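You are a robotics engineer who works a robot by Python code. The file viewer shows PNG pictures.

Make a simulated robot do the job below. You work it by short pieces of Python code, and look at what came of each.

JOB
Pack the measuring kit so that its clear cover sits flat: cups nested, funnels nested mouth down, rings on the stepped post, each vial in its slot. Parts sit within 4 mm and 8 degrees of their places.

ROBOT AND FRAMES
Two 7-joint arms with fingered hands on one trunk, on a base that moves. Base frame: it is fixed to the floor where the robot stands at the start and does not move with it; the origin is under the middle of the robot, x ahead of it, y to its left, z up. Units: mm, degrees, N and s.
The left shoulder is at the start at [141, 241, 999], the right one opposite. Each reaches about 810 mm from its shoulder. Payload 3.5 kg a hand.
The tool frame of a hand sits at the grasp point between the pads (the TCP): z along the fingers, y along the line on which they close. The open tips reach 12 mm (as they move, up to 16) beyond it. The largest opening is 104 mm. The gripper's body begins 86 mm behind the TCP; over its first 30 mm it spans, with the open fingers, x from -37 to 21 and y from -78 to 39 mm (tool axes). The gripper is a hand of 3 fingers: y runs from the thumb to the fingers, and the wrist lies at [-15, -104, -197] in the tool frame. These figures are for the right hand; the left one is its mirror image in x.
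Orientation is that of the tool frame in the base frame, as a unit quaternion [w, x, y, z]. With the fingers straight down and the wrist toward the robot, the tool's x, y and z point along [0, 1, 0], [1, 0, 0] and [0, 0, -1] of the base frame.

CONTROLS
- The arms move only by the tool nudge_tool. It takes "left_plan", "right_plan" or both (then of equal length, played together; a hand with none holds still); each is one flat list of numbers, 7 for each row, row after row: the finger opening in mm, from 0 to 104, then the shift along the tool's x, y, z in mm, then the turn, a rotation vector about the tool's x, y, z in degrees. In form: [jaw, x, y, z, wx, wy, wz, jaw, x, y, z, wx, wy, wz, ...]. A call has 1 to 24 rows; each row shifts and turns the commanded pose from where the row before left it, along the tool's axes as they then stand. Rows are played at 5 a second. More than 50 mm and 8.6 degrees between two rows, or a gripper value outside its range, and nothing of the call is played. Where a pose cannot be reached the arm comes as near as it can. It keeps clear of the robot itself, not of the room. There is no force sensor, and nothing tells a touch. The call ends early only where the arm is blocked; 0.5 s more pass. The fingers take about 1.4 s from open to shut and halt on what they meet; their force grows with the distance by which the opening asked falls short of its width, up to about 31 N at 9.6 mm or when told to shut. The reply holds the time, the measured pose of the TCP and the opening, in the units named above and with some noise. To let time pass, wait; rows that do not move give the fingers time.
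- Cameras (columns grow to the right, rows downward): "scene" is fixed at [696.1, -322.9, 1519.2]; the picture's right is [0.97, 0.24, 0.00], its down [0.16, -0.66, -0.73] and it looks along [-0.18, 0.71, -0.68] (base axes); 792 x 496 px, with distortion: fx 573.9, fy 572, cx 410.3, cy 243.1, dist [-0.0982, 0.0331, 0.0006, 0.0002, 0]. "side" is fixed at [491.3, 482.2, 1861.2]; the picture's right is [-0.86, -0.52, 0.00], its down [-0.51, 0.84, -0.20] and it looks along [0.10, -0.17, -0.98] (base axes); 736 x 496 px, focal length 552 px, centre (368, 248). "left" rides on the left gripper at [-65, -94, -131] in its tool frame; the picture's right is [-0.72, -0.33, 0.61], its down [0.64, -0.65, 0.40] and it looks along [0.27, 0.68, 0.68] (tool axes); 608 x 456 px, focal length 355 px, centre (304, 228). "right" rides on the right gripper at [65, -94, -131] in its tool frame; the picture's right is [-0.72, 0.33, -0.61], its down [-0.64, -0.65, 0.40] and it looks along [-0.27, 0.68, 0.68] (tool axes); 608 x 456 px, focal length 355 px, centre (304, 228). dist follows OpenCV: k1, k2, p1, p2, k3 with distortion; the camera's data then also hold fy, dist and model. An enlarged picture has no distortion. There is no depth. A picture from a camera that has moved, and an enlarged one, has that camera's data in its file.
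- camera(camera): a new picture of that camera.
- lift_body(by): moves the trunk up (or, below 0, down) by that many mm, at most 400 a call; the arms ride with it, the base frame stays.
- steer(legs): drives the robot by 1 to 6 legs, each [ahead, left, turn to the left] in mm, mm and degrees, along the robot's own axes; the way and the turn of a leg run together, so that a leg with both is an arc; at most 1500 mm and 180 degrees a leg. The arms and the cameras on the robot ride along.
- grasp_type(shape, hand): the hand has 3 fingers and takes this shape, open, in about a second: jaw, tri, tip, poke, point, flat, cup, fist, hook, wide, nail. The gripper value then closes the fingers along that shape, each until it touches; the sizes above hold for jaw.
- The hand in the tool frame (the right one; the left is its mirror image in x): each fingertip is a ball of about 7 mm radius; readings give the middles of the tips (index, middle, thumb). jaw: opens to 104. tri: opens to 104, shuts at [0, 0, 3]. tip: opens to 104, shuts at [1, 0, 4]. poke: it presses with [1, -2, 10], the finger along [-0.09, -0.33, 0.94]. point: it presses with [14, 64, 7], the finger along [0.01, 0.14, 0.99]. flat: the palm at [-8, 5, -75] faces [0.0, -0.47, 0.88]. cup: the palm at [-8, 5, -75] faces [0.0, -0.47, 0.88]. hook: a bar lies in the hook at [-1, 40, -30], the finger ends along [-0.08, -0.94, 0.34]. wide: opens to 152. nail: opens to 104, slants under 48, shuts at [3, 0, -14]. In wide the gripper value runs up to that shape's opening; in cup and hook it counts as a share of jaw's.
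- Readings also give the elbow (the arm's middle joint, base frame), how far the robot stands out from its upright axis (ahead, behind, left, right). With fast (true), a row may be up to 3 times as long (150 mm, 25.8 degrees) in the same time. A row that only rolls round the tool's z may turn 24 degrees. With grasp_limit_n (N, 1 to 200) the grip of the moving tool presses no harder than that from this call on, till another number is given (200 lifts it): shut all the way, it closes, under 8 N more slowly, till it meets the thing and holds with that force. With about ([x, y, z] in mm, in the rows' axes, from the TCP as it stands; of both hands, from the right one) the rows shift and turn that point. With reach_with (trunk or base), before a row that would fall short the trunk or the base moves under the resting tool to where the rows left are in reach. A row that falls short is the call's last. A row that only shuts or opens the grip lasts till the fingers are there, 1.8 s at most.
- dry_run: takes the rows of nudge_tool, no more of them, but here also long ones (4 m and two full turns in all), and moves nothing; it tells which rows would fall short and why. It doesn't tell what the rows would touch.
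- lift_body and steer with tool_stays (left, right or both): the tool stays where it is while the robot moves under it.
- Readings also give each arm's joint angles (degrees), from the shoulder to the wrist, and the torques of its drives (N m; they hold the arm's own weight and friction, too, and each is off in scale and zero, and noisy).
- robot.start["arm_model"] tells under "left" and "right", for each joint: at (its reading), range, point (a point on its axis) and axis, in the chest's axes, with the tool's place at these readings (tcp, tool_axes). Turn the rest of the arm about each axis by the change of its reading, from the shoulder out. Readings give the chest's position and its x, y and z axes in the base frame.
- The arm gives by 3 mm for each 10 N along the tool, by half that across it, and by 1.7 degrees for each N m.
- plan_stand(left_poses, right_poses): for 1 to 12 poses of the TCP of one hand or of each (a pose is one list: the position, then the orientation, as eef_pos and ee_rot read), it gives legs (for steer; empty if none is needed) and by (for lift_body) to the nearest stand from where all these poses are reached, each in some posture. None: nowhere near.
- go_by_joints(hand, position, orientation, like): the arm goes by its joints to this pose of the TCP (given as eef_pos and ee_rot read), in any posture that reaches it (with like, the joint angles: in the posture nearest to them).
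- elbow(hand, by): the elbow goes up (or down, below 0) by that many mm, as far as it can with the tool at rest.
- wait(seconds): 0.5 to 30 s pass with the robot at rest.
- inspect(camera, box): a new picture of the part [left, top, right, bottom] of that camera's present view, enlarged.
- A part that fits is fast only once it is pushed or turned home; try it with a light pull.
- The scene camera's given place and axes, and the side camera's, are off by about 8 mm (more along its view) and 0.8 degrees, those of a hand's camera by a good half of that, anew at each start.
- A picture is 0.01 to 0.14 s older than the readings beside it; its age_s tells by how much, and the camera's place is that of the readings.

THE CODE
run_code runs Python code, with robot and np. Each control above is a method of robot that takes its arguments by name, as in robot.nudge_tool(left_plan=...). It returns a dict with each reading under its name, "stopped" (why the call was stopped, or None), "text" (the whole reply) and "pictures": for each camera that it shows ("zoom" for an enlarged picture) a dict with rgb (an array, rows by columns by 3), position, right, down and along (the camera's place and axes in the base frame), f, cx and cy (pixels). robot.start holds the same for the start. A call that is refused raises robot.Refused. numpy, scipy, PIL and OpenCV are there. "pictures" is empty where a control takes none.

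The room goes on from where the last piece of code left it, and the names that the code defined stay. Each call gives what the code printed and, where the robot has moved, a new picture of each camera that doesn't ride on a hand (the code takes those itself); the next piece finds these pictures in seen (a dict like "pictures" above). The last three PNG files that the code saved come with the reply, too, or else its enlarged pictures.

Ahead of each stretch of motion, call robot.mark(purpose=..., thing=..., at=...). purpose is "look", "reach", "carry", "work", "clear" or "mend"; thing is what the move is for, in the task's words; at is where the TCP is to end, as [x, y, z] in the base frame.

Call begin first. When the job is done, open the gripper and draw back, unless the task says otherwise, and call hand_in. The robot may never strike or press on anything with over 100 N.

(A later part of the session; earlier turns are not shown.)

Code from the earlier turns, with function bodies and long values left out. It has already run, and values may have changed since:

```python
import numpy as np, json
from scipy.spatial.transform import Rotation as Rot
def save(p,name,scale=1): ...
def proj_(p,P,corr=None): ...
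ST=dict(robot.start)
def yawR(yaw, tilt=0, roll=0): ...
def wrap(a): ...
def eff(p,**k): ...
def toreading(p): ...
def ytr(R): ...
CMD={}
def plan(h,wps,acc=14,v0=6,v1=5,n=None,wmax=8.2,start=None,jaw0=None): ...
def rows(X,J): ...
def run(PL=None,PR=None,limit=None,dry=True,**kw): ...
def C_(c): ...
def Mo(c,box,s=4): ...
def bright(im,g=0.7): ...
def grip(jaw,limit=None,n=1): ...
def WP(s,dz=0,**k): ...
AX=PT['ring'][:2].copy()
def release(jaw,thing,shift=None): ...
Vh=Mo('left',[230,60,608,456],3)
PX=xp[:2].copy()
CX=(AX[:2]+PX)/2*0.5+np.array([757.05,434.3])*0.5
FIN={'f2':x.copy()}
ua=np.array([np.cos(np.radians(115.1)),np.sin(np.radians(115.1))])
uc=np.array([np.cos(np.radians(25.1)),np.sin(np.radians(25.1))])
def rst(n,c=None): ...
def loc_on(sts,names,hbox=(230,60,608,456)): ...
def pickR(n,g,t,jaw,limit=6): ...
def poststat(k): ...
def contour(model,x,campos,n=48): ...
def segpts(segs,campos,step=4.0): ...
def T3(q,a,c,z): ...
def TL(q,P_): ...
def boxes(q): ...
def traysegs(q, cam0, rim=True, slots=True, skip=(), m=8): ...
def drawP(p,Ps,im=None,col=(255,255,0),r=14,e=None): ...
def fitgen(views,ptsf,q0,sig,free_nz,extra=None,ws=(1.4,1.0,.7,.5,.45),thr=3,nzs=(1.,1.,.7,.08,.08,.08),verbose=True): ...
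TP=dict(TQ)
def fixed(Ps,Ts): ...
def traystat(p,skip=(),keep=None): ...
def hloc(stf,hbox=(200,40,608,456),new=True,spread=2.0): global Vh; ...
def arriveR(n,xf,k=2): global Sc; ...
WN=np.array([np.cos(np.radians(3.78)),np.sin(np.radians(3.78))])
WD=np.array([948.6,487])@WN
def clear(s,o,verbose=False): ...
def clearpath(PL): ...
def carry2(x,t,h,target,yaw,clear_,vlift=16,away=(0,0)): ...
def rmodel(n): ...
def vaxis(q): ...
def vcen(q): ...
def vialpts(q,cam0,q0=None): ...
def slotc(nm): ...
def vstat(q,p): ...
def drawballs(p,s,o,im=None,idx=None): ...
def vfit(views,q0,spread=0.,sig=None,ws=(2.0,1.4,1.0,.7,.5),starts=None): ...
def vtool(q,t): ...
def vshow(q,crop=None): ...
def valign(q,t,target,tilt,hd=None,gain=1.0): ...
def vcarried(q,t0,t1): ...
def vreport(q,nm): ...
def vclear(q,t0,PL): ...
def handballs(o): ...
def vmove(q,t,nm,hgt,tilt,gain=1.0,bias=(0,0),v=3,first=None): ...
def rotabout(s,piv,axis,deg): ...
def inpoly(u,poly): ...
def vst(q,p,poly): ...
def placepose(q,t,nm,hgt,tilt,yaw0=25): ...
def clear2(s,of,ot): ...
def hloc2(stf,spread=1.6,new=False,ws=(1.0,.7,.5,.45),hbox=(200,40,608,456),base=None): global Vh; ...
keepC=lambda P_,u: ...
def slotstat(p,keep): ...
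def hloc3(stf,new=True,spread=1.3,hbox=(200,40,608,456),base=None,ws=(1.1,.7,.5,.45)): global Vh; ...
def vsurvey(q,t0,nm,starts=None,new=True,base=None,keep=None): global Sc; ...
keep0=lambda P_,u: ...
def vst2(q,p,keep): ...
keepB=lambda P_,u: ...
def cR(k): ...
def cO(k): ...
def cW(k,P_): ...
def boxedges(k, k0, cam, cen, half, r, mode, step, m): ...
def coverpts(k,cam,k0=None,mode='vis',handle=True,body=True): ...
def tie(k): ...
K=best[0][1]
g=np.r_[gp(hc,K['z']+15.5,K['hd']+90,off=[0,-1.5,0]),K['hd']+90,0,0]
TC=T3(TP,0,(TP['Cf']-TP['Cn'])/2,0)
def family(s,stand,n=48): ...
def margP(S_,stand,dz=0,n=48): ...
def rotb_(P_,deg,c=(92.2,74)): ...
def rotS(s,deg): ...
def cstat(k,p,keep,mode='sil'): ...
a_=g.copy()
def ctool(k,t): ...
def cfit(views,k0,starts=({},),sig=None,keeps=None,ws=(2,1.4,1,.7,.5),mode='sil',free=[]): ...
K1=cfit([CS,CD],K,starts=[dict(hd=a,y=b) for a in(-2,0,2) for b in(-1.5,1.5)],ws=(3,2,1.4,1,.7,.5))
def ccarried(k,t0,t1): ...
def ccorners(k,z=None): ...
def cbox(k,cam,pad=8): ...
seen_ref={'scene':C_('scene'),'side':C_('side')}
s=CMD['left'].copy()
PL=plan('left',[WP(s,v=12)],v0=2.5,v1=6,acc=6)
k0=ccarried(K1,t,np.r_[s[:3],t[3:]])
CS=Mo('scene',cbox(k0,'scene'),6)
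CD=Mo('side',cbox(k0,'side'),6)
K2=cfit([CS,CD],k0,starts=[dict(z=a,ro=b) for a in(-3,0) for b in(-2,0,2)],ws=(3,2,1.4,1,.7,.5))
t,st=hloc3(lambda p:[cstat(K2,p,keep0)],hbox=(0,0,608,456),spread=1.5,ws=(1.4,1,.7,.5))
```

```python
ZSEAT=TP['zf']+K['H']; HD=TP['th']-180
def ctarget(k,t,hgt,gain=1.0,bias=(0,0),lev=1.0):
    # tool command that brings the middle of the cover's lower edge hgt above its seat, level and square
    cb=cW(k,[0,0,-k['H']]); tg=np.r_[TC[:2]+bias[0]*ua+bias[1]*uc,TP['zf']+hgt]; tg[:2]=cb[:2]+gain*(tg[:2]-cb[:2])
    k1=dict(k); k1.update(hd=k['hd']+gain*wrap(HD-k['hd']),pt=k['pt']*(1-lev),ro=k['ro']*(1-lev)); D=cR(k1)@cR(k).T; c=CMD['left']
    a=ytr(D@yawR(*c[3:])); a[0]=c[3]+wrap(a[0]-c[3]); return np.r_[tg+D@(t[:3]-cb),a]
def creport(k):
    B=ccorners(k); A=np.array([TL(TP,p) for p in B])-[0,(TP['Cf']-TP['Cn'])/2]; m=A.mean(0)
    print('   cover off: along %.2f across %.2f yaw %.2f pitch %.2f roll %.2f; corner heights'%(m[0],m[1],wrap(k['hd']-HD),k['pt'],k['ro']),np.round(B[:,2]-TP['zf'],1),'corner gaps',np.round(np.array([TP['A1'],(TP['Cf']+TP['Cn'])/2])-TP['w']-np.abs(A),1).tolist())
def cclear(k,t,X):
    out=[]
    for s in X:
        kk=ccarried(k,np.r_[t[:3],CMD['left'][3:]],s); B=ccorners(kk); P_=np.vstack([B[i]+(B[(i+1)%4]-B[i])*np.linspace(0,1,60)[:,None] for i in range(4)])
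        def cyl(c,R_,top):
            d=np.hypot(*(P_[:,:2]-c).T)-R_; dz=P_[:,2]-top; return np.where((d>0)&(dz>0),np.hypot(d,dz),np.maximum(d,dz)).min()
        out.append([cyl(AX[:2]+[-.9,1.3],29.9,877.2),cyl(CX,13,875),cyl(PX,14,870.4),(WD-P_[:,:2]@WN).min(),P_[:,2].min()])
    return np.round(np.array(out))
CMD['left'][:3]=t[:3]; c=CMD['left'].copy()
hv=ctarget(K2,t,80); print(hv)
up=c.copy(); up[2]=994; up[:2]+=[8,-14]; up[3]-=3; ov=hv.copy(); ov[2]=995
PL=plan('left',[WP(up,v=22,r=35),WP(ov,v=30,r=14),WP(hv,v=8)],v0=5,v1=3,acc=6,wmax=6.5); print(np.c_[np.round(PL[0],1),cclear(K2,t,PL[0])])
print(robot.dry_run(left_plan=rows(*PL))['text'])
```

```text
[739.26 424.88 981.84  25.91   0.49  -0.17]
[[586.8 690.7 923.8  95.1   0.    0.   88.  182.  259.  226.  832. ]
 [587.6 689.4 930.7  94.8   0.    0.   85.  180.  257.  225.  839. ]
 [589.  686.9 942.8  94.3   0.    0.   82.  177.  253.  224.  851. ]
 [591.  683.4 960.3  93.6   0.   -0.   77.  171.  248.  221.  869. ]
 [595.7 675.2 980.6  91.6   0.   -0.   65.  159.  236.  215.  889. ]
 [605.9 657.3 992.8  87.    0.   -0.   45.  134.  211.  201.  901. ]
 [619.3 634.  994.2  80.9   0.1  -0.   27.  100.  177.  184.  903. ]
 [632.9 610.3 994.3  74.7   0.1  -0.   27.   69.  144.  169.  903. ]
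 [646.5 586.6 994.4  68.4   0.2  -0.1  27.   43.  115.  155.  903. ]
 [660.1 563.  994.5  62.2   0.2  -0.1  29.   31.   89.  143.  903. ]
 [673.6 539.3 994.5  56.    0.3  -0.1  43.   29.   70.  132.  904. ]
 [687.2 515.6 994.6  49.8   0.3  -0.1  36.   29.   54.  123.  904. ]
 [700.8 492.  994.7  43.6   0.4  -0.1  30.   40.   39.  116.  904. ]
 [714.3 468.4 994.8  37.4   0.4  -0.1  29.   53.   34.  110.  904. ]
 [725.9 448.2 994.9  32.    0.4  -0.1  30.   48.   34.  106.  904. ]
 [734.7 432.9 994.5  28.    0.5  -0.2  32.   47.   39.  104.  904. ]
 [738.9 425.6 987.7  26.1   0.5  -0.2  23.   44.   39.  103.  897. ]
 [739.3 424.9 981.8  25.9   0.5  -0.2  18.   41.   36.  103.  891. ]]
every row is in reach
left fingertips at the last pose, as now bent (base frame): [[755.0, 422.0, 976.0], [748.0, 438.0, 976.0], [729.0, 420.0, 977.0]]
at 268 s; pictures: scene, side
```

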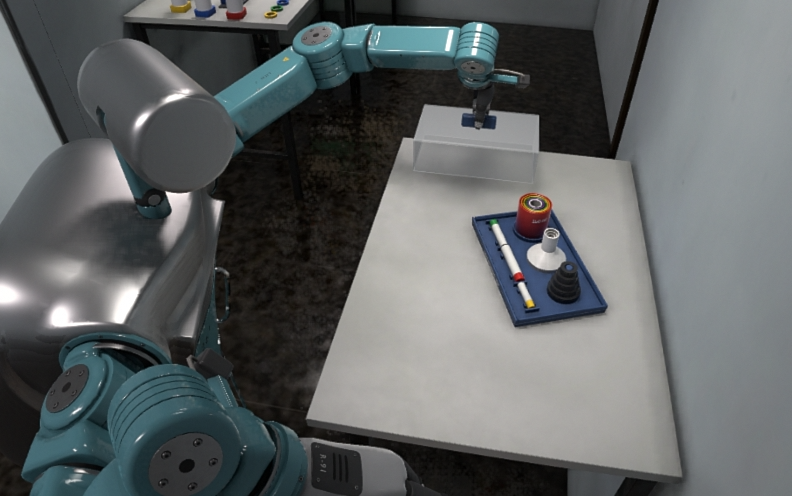

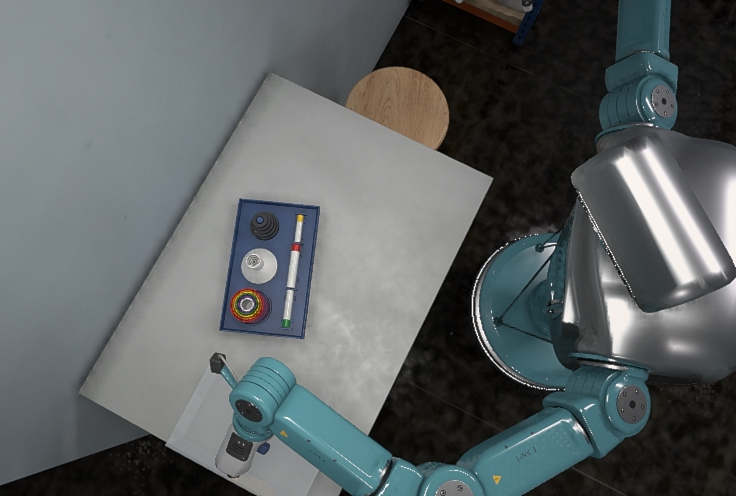

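```python
c0=CMD['left'].copy(); run(PL); print(ST['left_fingertips'])
def csurvey(k,c0,starts=None,ws=(3,2,1.4,1,.7,.5)):
    global CS,CD
    k0=ccarried(k,c0,CMD['left']); print('   expected',end=''); creport(k0)
    CS=Mo('scene',cbox(k0,'scene',12),6); CD=Mo('side',cbox(k0,'side',12),6)
    k=cfit([CS,CD],k0,starts=starts or [{}]+[dict(x=a,y=b) for a in(-2.5,2.5) for b in(-2.5,2.5)],ws=ws); creport(k)
    save(drawP(CS,coverpts(k,eff(CS)['position'])[0]),'a.png',1.1); save(drawP(CD,coverpts(k,eff(CD)['position'])[0]),'b.png',1.1)
    return k
K3=csurvey(K2,c0)
```

```text
left t 271.6 cmd [739.26 424.88 981.84  25.91   0.49  -0.17] meas-cmd [ 3.61  1.35 -2.04  0.11  0.02  0.21] w 8.1 
   q [131.1, 15.7, -91.0, 60.7, 76.0, -80.6, 52.0] elbow [387.1, 488.5, 1103.3] chest z 1002.9
[[-9.0, 11.1, 4.0], [8.8, 11.8, 4.2], [1.4, -14.1, 3.0]]
   expected   cover off: along 0.00 across -0.00 yaw 0.00 pitch 0.00 roll -0.00; corner heights [80. 80. 80. 80.] corner gaps [[2.2, 2.0], [2.2, 2.0], [2.2, 2.0], [2.2, 2.0]]
   scores [487, 484, 484, 385, 367] {'x': 740.01, 'y': 425.31, 'z': 965.26, 'hd': -65.18, 'pt': 0.2, 'ro': -0.45}
   cover off: along -0.51 across 2.01 yaw -0.31 pitch 0.20 roll -0.45; corner heights [77.6 78.7 79.6 78.4] corner gaps [[1.3, 0.7], [2.1, 3.4], [2.3, 4.7], [3.1, -0.6]]
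at 272 s; pictures: scene, side, a.png, b.png
```

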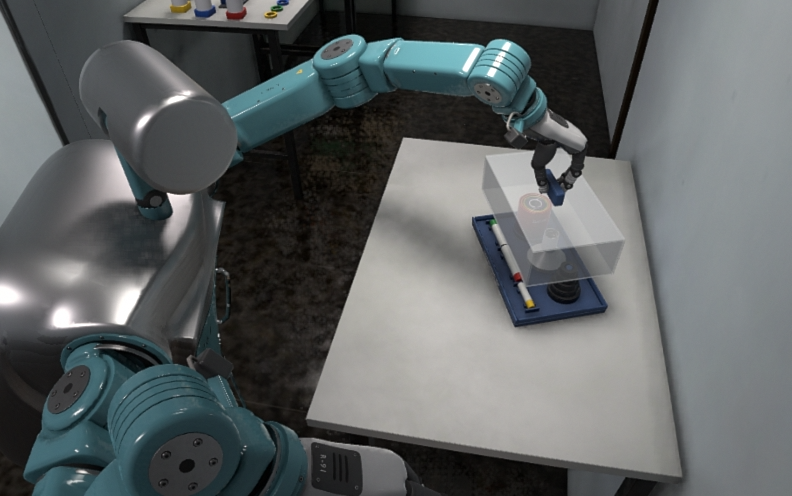

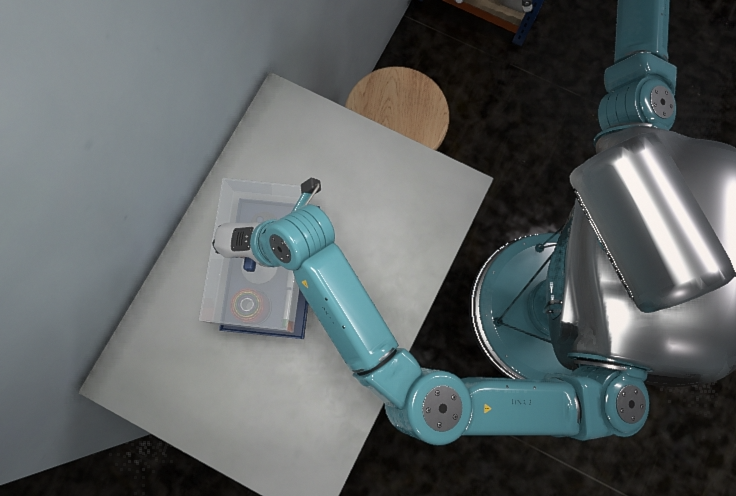

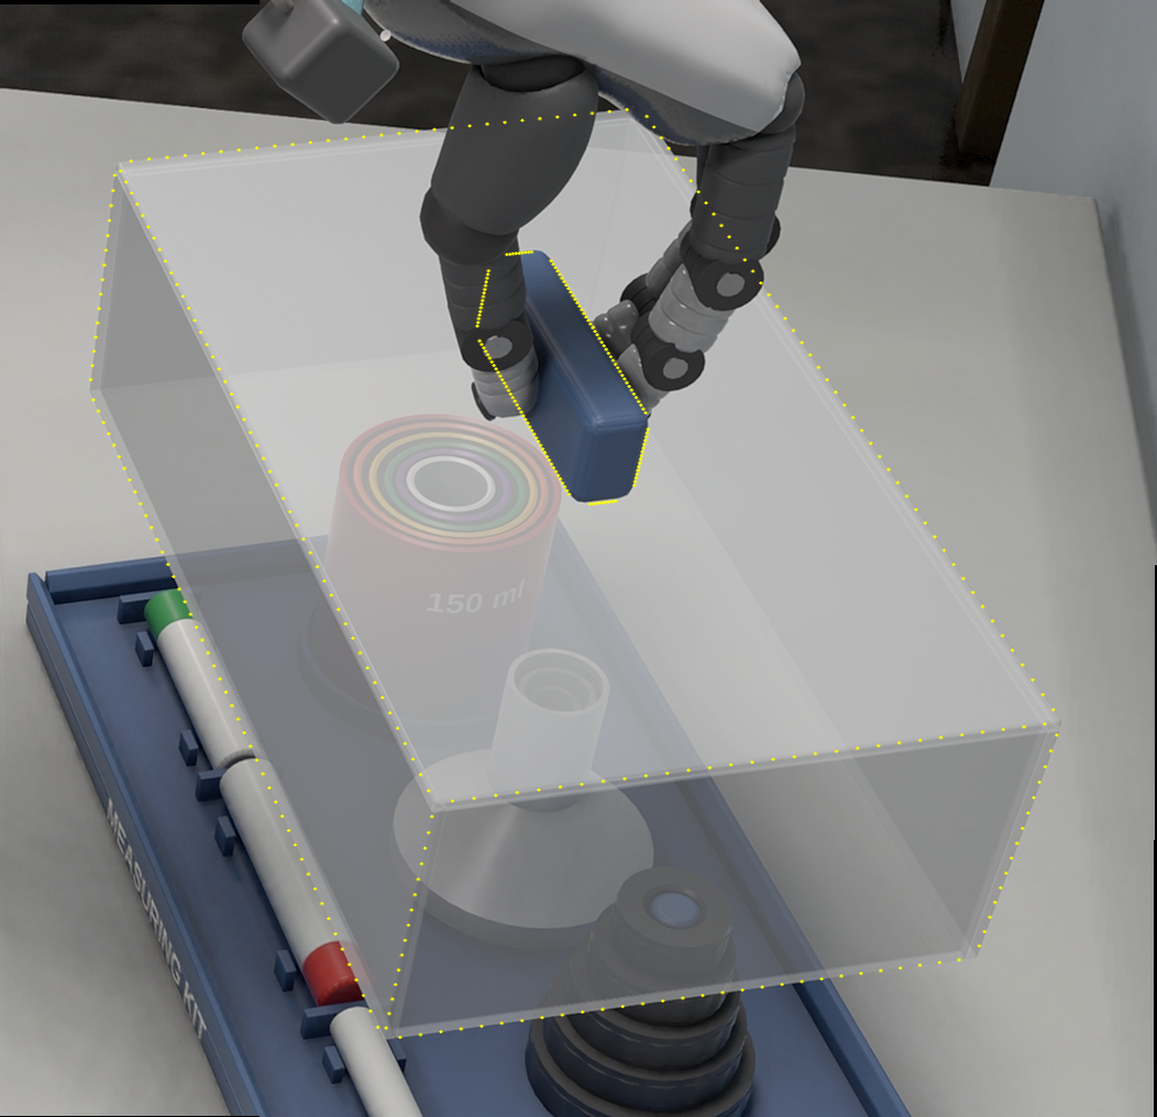

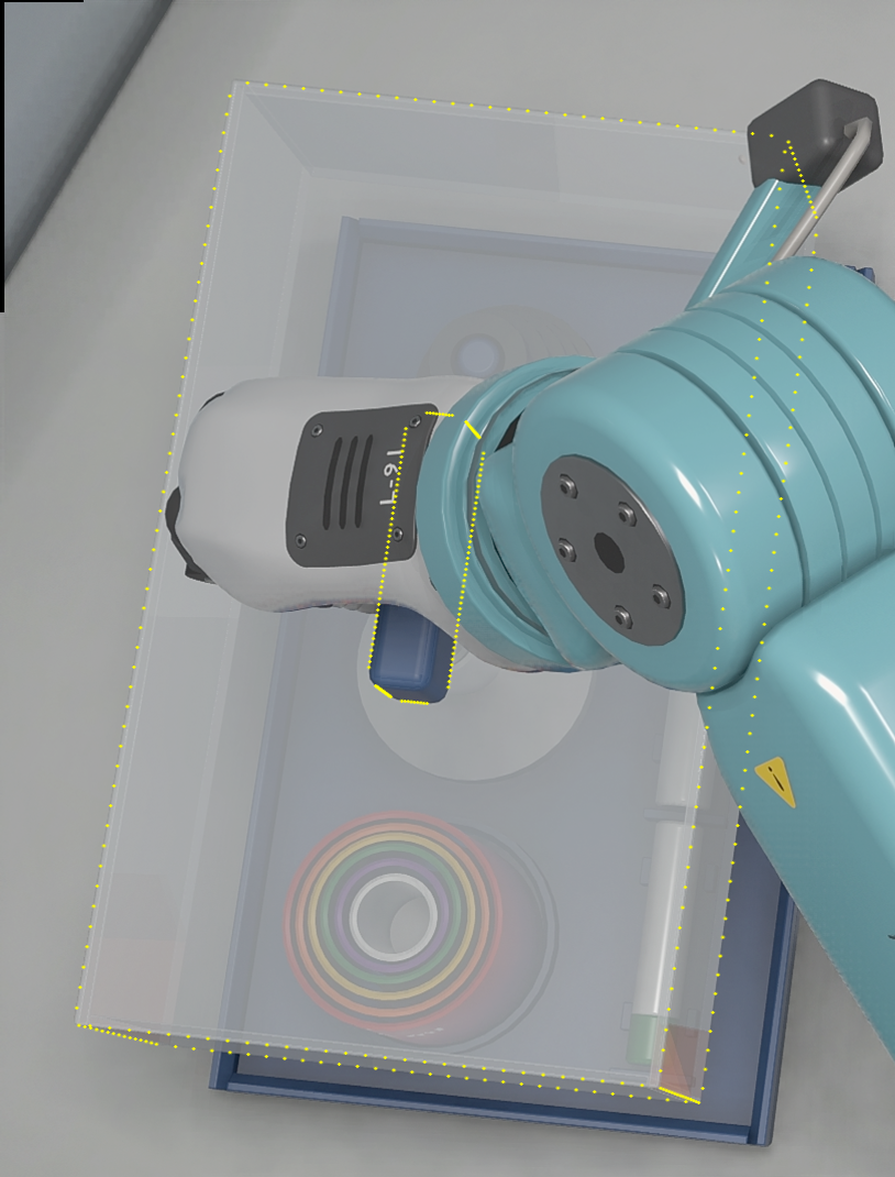

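```python
def toolfrom(k): return np.r_[cO(k)-yawR(*CMD['left'][3:])@np.array([0.8,-1.9,15.1]),CMD['left'][3:]]
t=toolfrom(K3); CMD['left'][:3]=t[:3]; c0=CMD['left'].copy()
g1=ctarget(K3,t,64); g2=ctarget(K3,t,15)
PL=plan('left',[WP(g1,v=10,r=6),WP(g2,v=14)],v0=4,v1=3,acc=6); print(np.c_[np.round(PL[0],1),cclear(K3,t,PL[0])])
run(PL); print(ST['left_fingertips'])
K4=csurvey(K3,c0)
```

```text
[[741.9 425.4 980.4  25.9   0.5  -0.2  17.   42.   36.  101.  889. ]
 [740.8 425.3 974.8  26.    0.7  -0.2  13.   40.   33.  102.  884. ]
 [739.4 425.  965.6  26.2   0.9  -0.4  11.   38.   30.  103.  875. ]
 [739.1 425.  954.   26.2   0.9  -0.4  11.   38.   30.  103.  863. ]
 [739.1 425.  941.6  26.2   0.9  -0.4  11.   38.   30.  103.  851. ]
 [739.1 425.  929.5  26.2   0.9  -0.4  11.   38.   30.  103.  839. ]
 [739.1 425.  920.8  26.2   0.9  -0.4  11.   38.   30.  103.  830. ]
 [739.1 425.  916.8  26.2   0.9  -0.4  11.   38.   30.  103.  826. ]]
left t 273.2 cmd [739.12 425.01 916.83  26.22   0.94  -0.37] meas-cmd [ 1.25  1.02  1.47 -0.1  -0.37  0.32] w 8.1 
   q [126.6, 19.6, -94.4, 70.0, 72.4, -76.2, 59.4] elbow [385.1, 509.6, 1075.6] chest z 1001.6
[[-9.0, 11.1, 4.0], [8.8, 11.8, 4.2], [1.4, -14.1, 3.0]]
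   expected   cover off: along 0.00 across -0.00 yaw 0.00 pitch 0.00 roll -0.00; corner heights [15. 15. 15. 15.] corner gaps [[2.2, 2.0], [2.2, 2.0], [2.2, 2.0], [2.2, 2.0]]
   scores [457, 420, 404, 401, 396] {'x': 736.34, 'y': 425.13, 'z': 903.92, 'hd': -65.18, 'pt': -0.04, 'ro': -0.32}
   cover off: along 0.56 across -1.22 yaw -0.31 pitch -0.04 roll -0.32; corner heights [16.9 17.7 17.5 16.7] corner gaps [[2.4, 3.9], [3.2, 0.1], [1.3, 1.5], [2.0, 2.6]]
at 273 s; pictures: scene, side, a.png, b.png
```

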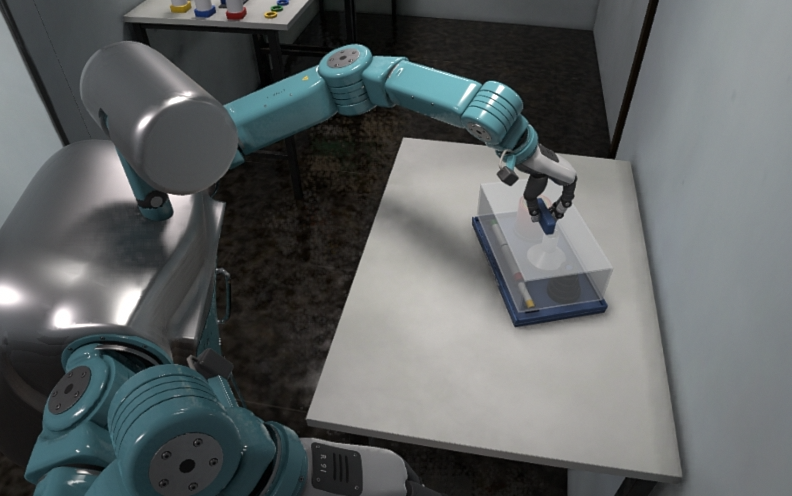

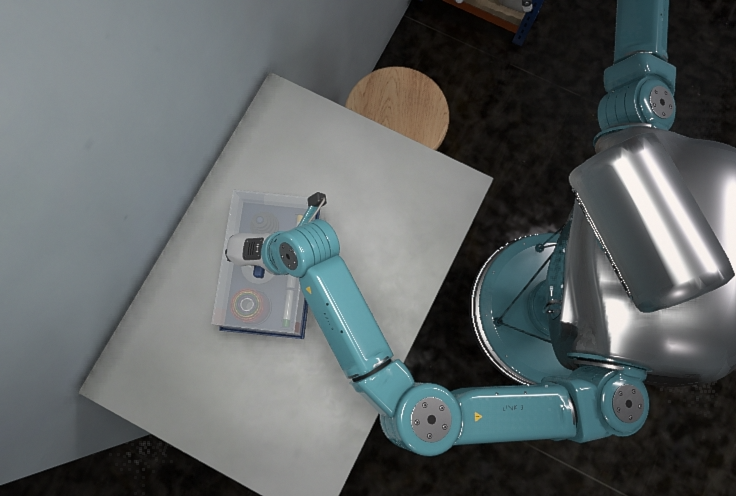

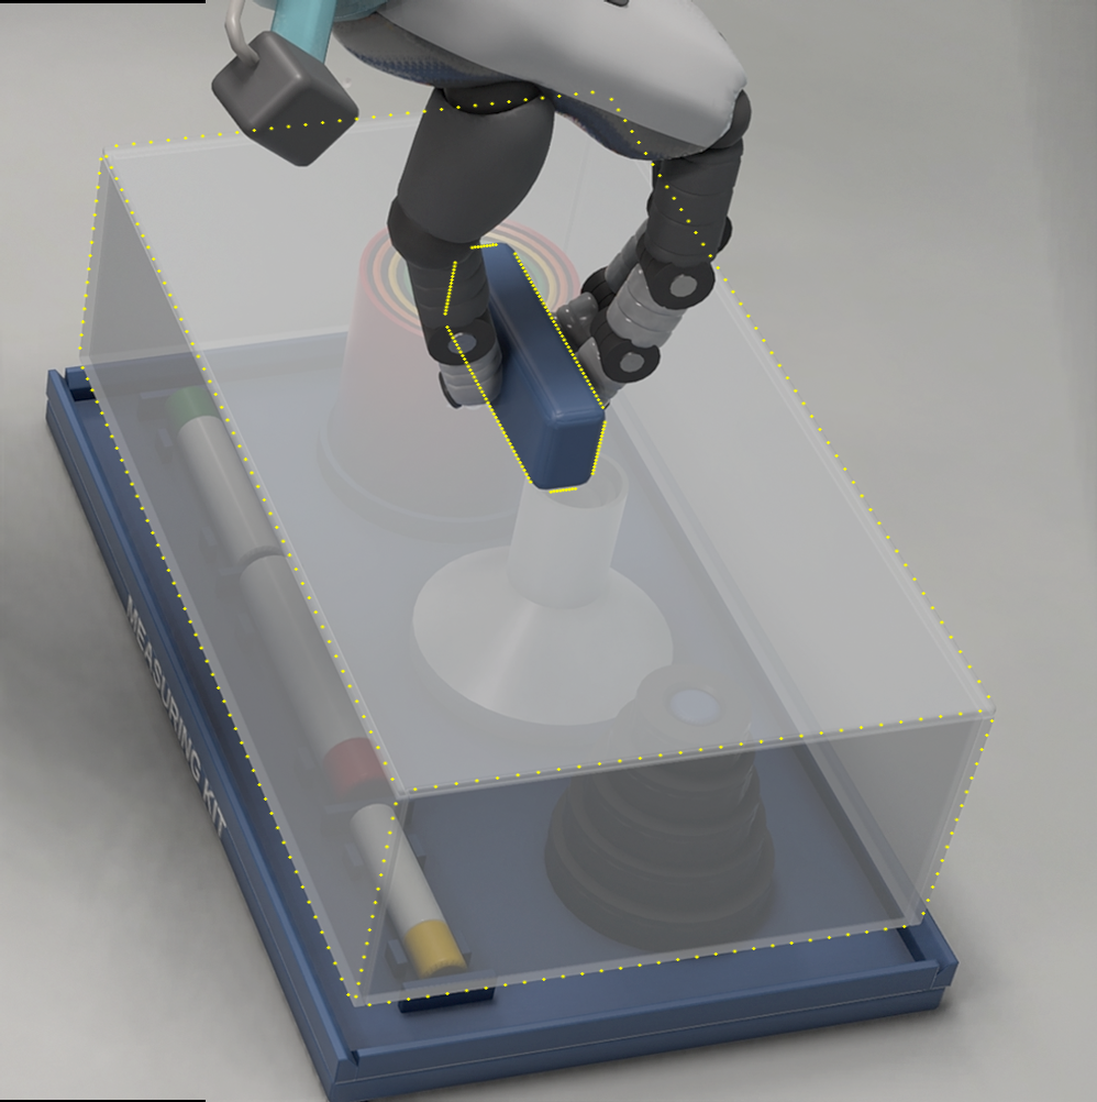

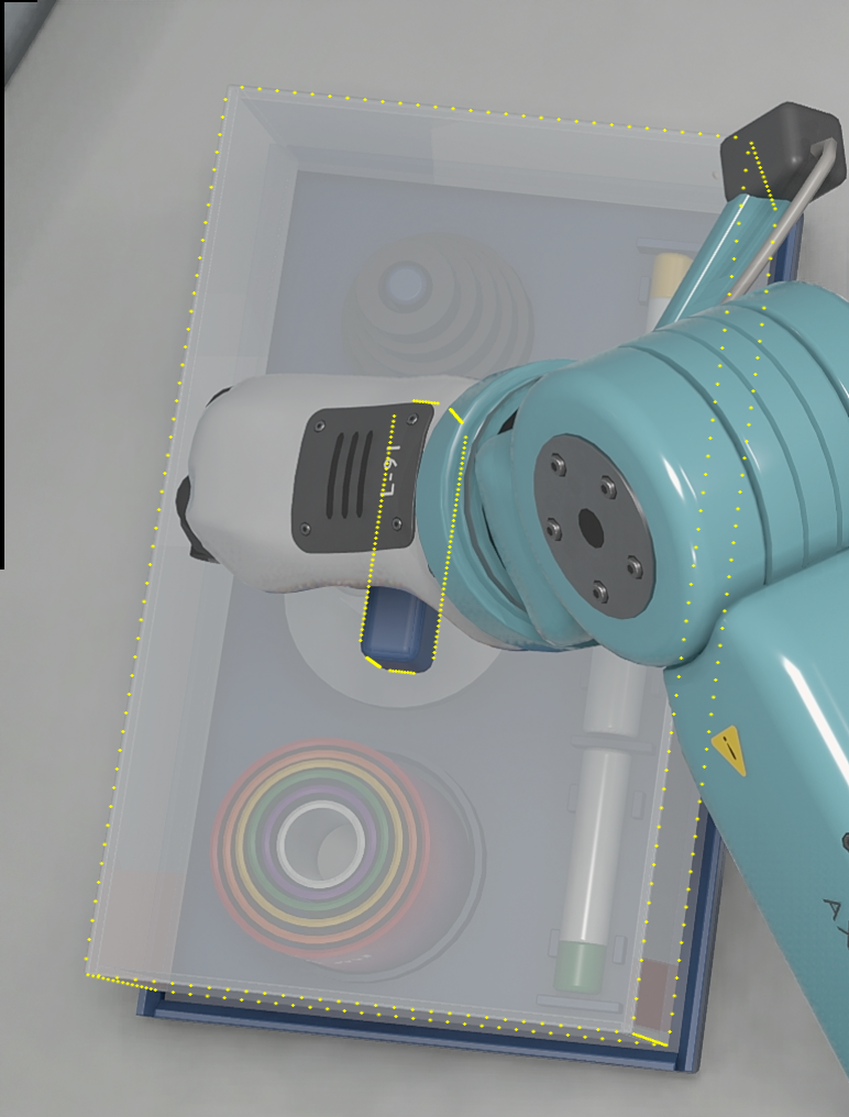

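```python
t=toolfrom(K4); CMD['left'][:3]=t[:3]; c0=CMD['left'].copy()
g1=ctarget(K4,t,11,gain=.85,lev=.8); g2=ctarget(K4,t,1.2,gain=.85,lev=.8)
PL=plan('left',[WP(g1,v=4,r=2),WP(g2,v=4)],v0=3,v1=1.5,acc=4); print(np.round(PL[0],1))
run(PL); print(ST['left_fingertips'])
K5=csurvey(K4,c0,starts=[{}]+[dict(x=a,y=b) for a in(-1.2,1.2) for b in(-1.2,1.2)],ws=(2,1.4,1,.7,.5))
```

```text
[[738.1 425.2 919.1  26.2   0.9  -0.4]
 [738.6 425.1 915.8  26.4   1.1  -0.4]
 [738.9 425.  912.4  26.5   1.2  -0.3]
 [738.9 425.  908.9  26.5   1.2  -0.3]
 [738.9 425.  905.5  26.5   1.2  -0.3]
 [738.9 425.  903.   26.5   1.2  -0.3]]
left t 274.5 cmd [738.93 425.03 903.04  26.49   1.19  -0.35] meas-cmd [ 1.44  0.71 -1.54  0.2  -0.09  0.08] w 8.1 
   q [125.1, 20.0, -94.9, 71.6, 70.4, -75.0, 61.7] elbow [385.8, 515.0, 1065.2] chest z 1001.6
[[-9.0, 11.1, 4.0], [8.8, 11.8, 4.2], [1.4, -14.1, 3.0]]
   expected   cover off: along 0.08 across -0.18 yaw -0.05 pitch -0.01 roll -0.06; corner heights [1.1 1.3 1.3 1.1] corner gaps [[2.2, 2.3], [2.4, 1.7], [2.1, 1.9], [2.2, 2.1]]
   scores [455, 450, 443, 408, 403] {'x': 737.95, 'y': 424.6, 'z': 887.37, 'hd': -64.6, 'pt': -0.08, 'ro': 0.02}
   cover off: along -0.64 across 0.46 yaw 0.27 pitch -0.08 roll 0.02; corner heights [0.9 0.8 0.5 0.5] corner gaps [[1.9, 1.0], [1.2, 3.1], [3.2, 1.9], [2.5, 2.1]]
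at 275 s; pictures: scene, side, a.png, b.png
```

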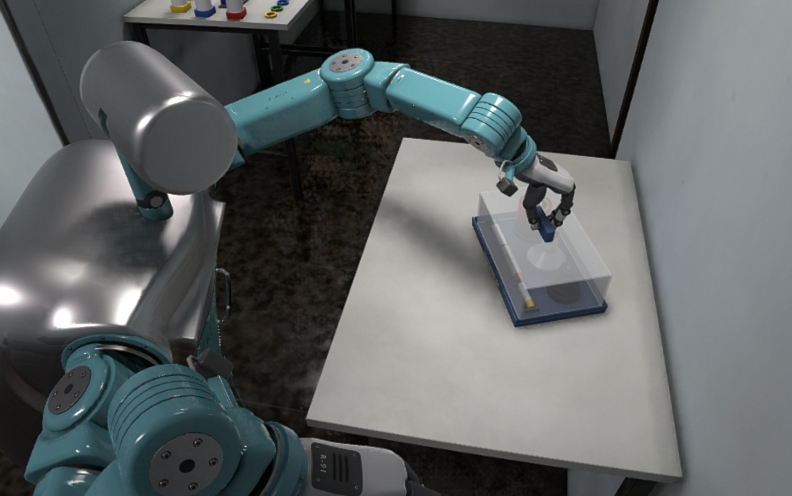

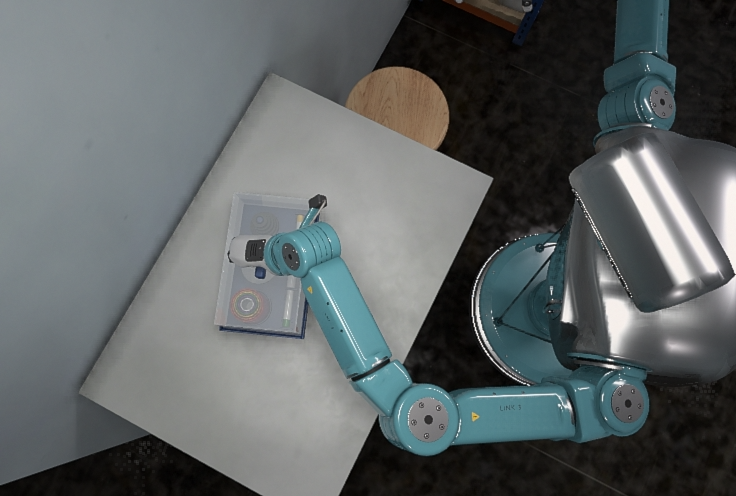

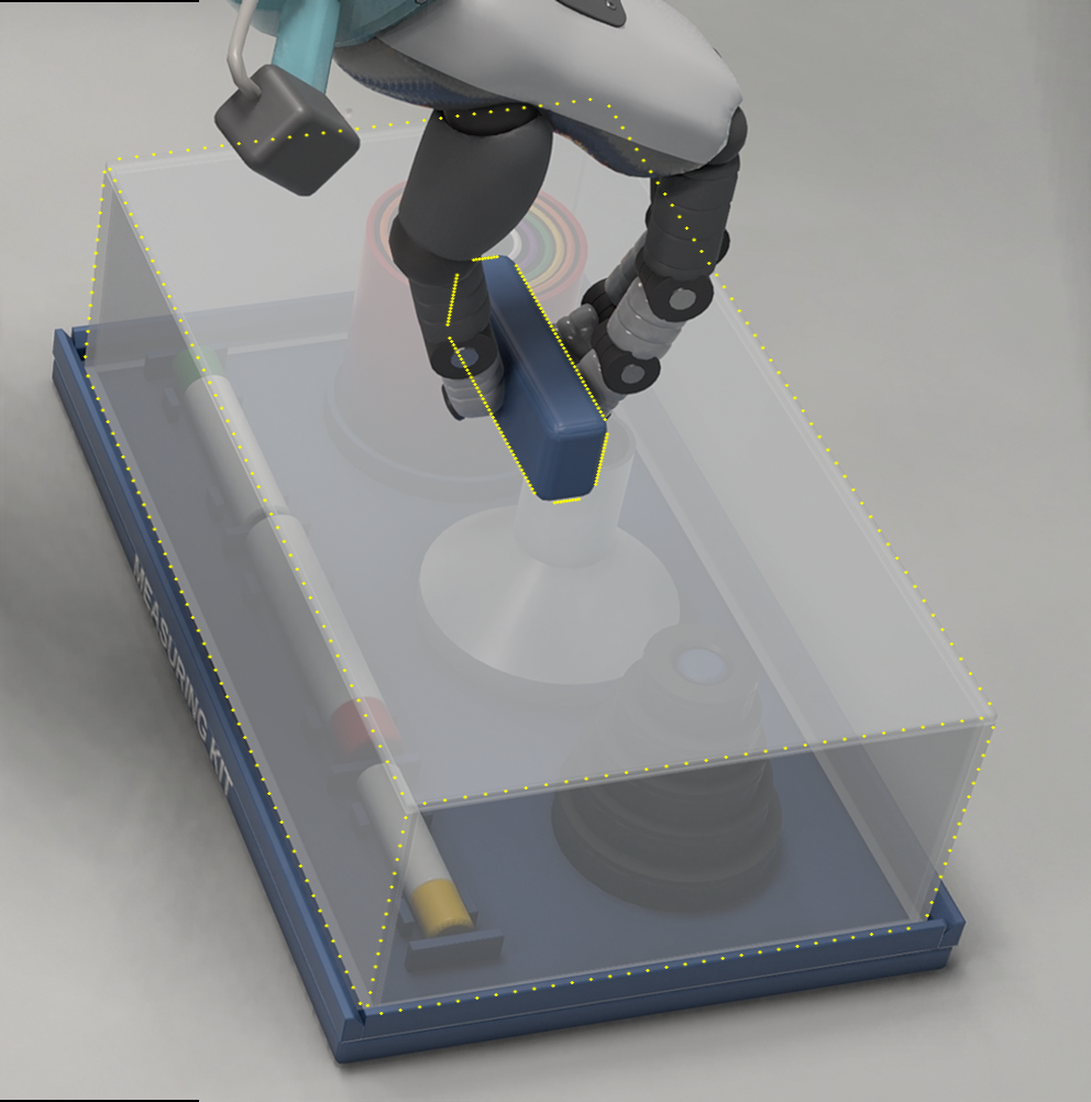

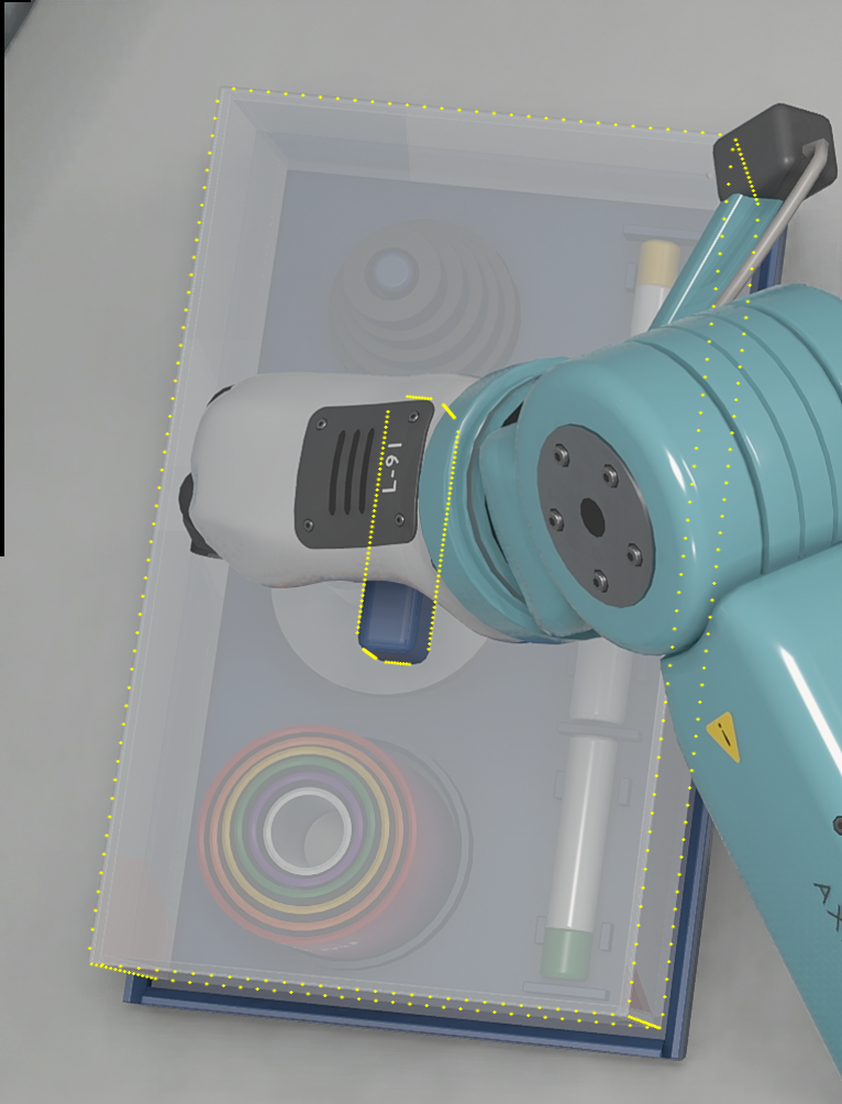

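```python
t=toolfrom(K5); CMD['left'][:3]=t[:3]; c0=CMD['left'].copy(); s=c0.copy(); s[2]-=1.3; s[:2]+=0.3*ua-0.2*uc; s[3]-=0.1
run((np.array([c0,s,s]),[0,0]),dry=False)
release(50,'clear cover'); print(ST['left_fingertips'])
k0=dict(K5); k0.update(z=ZSEAT,pt=0,ro=0)
K6=csurvey(k0,CMD['left'],starts=[{}]+[dict(x=a,y=b) for a in(-1.2,1.2) for b in(-1.2,1.2)],ws=(2,1.4,1,.7,.5))
```

```text
left t 275.0 cmd [739.38 424.86 901.21  26.39   1.19  -0.35] meas-cmd [-0.01  0.47 -0.71  0.3  -0.09  0.08] w 8.1 
   q [125.0, 20.1, -94.9, 71.9, 70.2, -75.1, 61.9] elbow [385.8, 515.0, 1065.2] chest z 1001.7
left t 276.6 cmd [739.38 424.86 901.21  26.39   1.19  -0.35] meas-cmd [ 0.59  0.77 -2.31  0.3  -0.25  0.12] w 48.8 
   q [124.9, 20.1, -95.0, 71.8, 70.2, -75.0, 61.9] elbow [388.6, 509.7, 1067.5] chest z 1001.6
[[-9.1, 32.7, 4.3], [9.2, 31.3, 3.7], [0.1, -33.4, 3.0]]
   expected   cover off: along -0.54 across 0.44 yaw 0.27 pitch 0.00 roll 0.00; corner heights [0. 0. 0. 0.] corner gaps [[2.0, 1.0], [1.3, 3.0], [3.1, 1.9], [2.4, 2.2]]
   scores [468, 467, 460, 458, 387] {'x': 737.18, 'y': 424.75, 'z': 886.81, 'hd': -64.66, 'pt': 0.13, 'ro': 0.01}
   cover off: along 0.09 across -0.19 yaw 0.21 pitch 0.13 roll 0.01; corner heights [-0.1 -0.2  0.4  0.4] corner gaps [[2.6, 1.8], [2.0, 2.3], [2.4, 1.4], [1.9, 2.7]]
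at 277 s; pictures: scene, side, a.png, b.png
```

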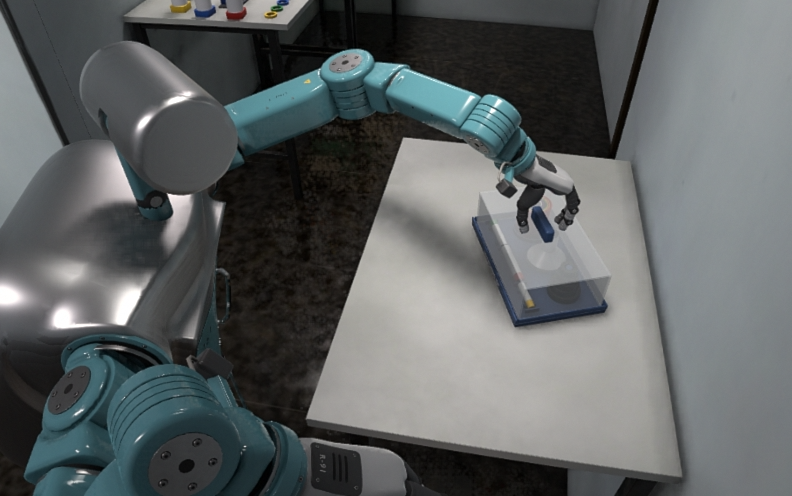

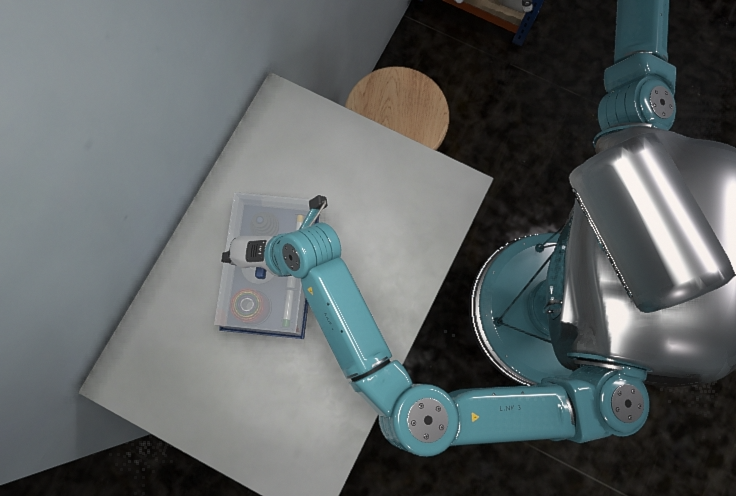

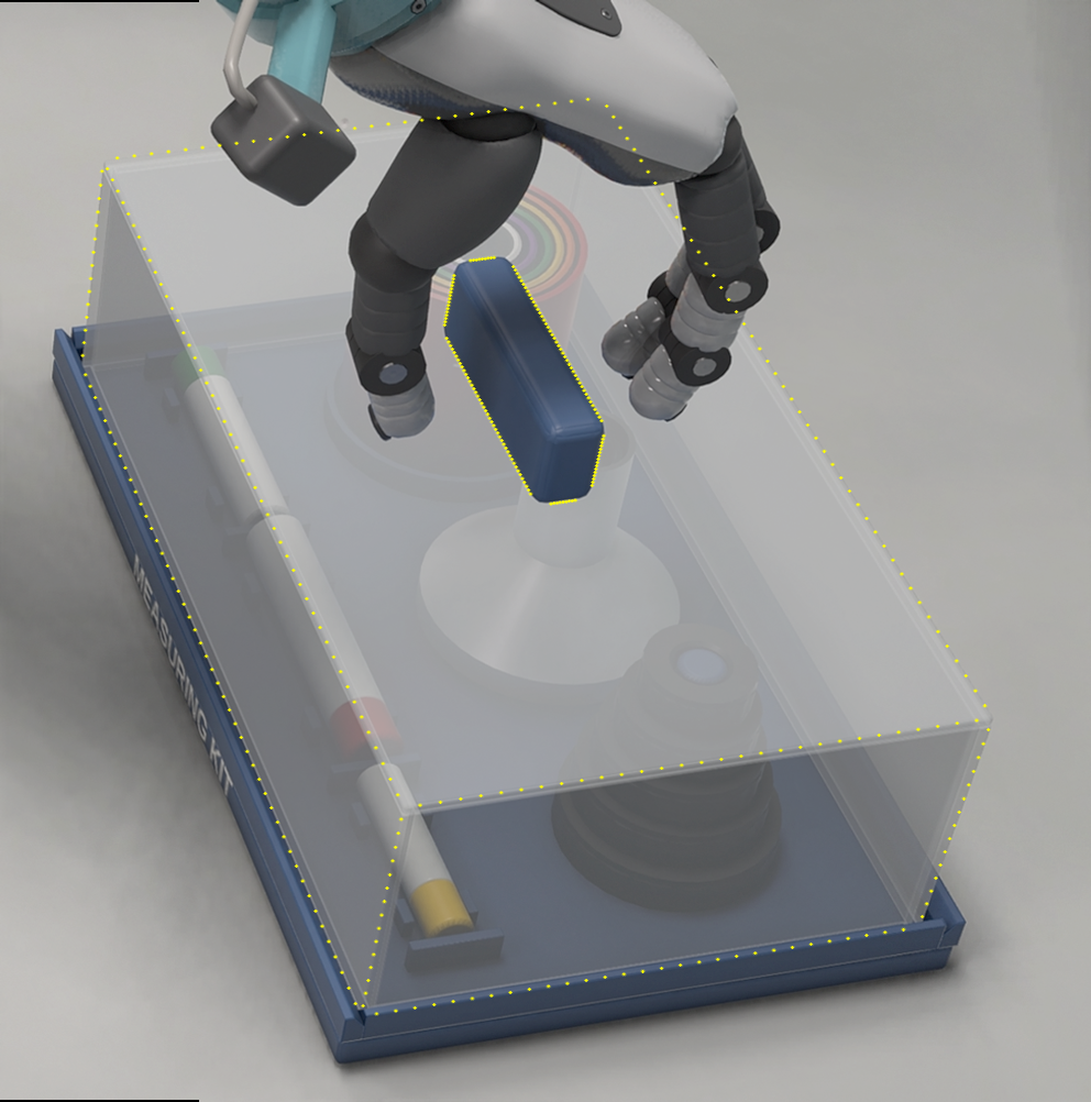

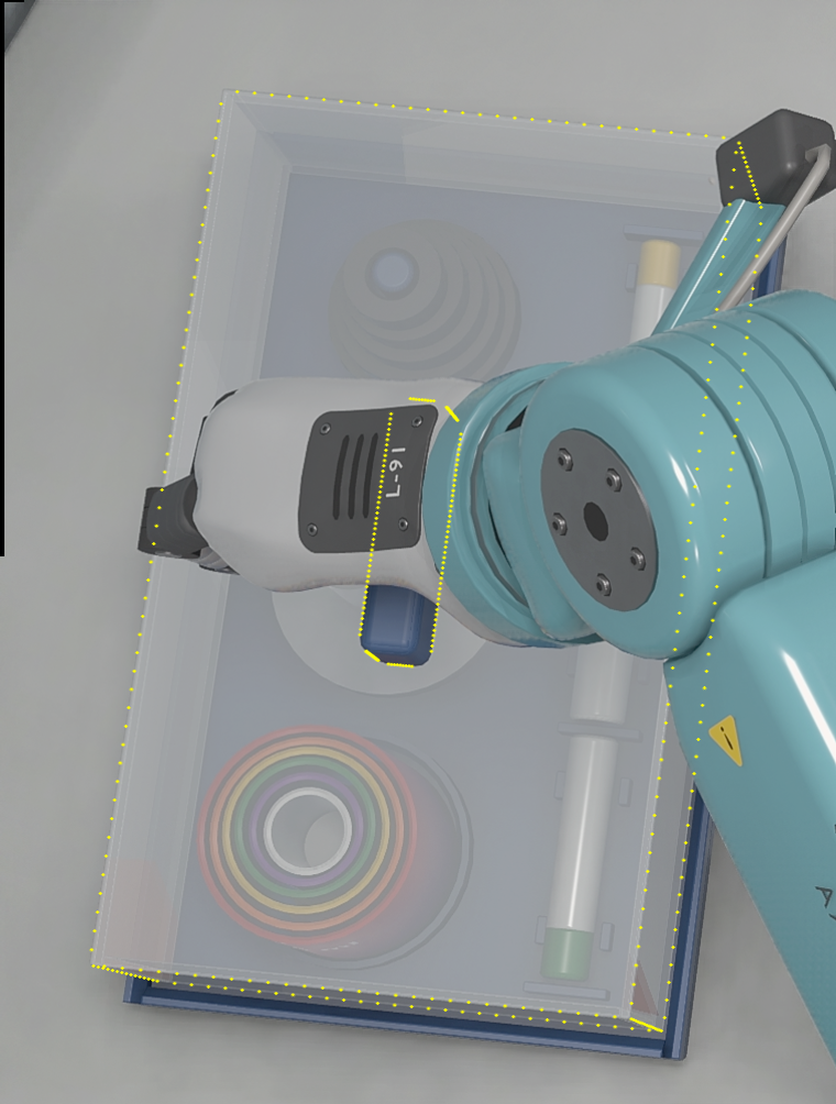

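```python
c=CMD['left'].copy(); up=c.copy(); up[2]=962; end=np.r_[540,430,1000,10,0,0]
PL=plan('left',[WP(up,v=22,r=22),WP(end,jaw=104,v=40)],v0=5,v1=6); print(np.round(PL[0],1),PL[1])
print(margP(PL[0],tuple(ST['robot x, y, heading']))[0].round())
robot.mark(purpose='clear',thing='clear cover',at=list(toreading(end[:3])))
run(PL)
K7=csurvey(K6,CMD['left'],starts=[{}]+[dict(x=a,y=b) for a in(-1.,1.) for b in(-1.,1.)],ws=(2,1.4,1,.7,.5))
TS2=Mo('scene',[462,180,620,335],6); TD2=Mo('side',[205,185,330,345],6)
for n_ in('yellow','red','green'):
    qq=vfit([TS2,TD2],FIN[n_],starts=[{}],ws=(1.0,.7,.5)); print(n_,end=''); vreport(qq,n_)
save(bright(TS2['rgb']),'a.png',1.3); save(bright(TD2['rgb']),'b.png',1.3)
```

```text
[[ 739.4  424.9  901.2   26.4    1.2   -0.3]
 [ 739.4  424.9  911.1   26.4    1.2   -0.3]
 [ 739.4  424.9  931.4   26.4    1.2   -0.3]
 [ 736.3  424.9  954.1   26.1    1.2   -0.3]
 [ 710.4  425.6  967.5   24.     1.    -0.3]
 [ 672.6  426.6  974.7   20.9    0.8   -0.2]
 [ 634.8  427.6  981.9   17.8    0.6   -0.2]
 [ 597.   428.5  989.1   14.7    0.3   -0.1]
 [ 565.6  429.3  995.1   12.1    0.2   -0. ]
 [ 547.1  429.8  998.7   10.6    0.    -0. ]
 [ 540.   430.  1000.    10.     0.     0. ]] [50, 50, 50, 104, 104, 104, 104, 104, 104, 104]
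[42. 42. 40. 37. 37. 33. 33. 30. 30. 28. 27.]
left t 279.1 cmd [ 540.  430. 1000.   10.    0.    0.] meas-cmd [ 0.68  0.18 -0.9   0.26 -0.25 -0.06] w 97.1 
   q [139.1, 50.5, -83.9, 114.2, 88.3, -87.3, 55.8] elbow [246.5, 611.8, 1097.1] chest z 1001.6
   expected   cover off: along 0.09 across -0.19 yaw 0.21 pitch 0.13 roll 0.01; corner heights [-0.1 -0.2  0.4  0.4] corner gaps [[2.6, 1.8], [2.0, 2.3], [2.4, 1.4], [1.9, 2.7]]
   scores [531, 520, 517, 516, 510] {'x': 737.15, 'y': 424.62, 'z': 886.89, 'hd': -64.7, 'pt': -0.2, 'ro': 0.01}
   cover off: along -0.45 across -0.26 yaw 0.17 pitch -0.20 roll 0.01; corner heights [ 0.6  0.6 -0.3 -0.2] corner gaps [[2.0, 1.9], [1.5, 2.1], [2.9, 1.4], [2.4, 2.7]]
   scores [150] {'x': 730.94, 'y': 333.25, 'z': 817.04, 'hd': -64.74, 'pt': 0.93}
yellow   slot off: along 0.48 across 0.39 above seat 0.29 yaw 0.13 pitch 0.93
   scores [151] {'x': 699.84, 'y': 400.9, 'z': 819.35, 'hd': -64.86, 'pt': 0.18}
red   slot off: along 0.05 across 0.96 above seat 0.71 yaw 0.01 pitch 0.18
   scores [124] {'x': 665.13, 'y': 475.23, 'z': 818.11, 'hd': 114.85, 'pt': -0.64}
green   slot off: along -0.33 across 1.11 above seat 0.40 yaw -0.28 pitch -0.64
at 295 s; pictures: scene, side, a.png, b.png
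```

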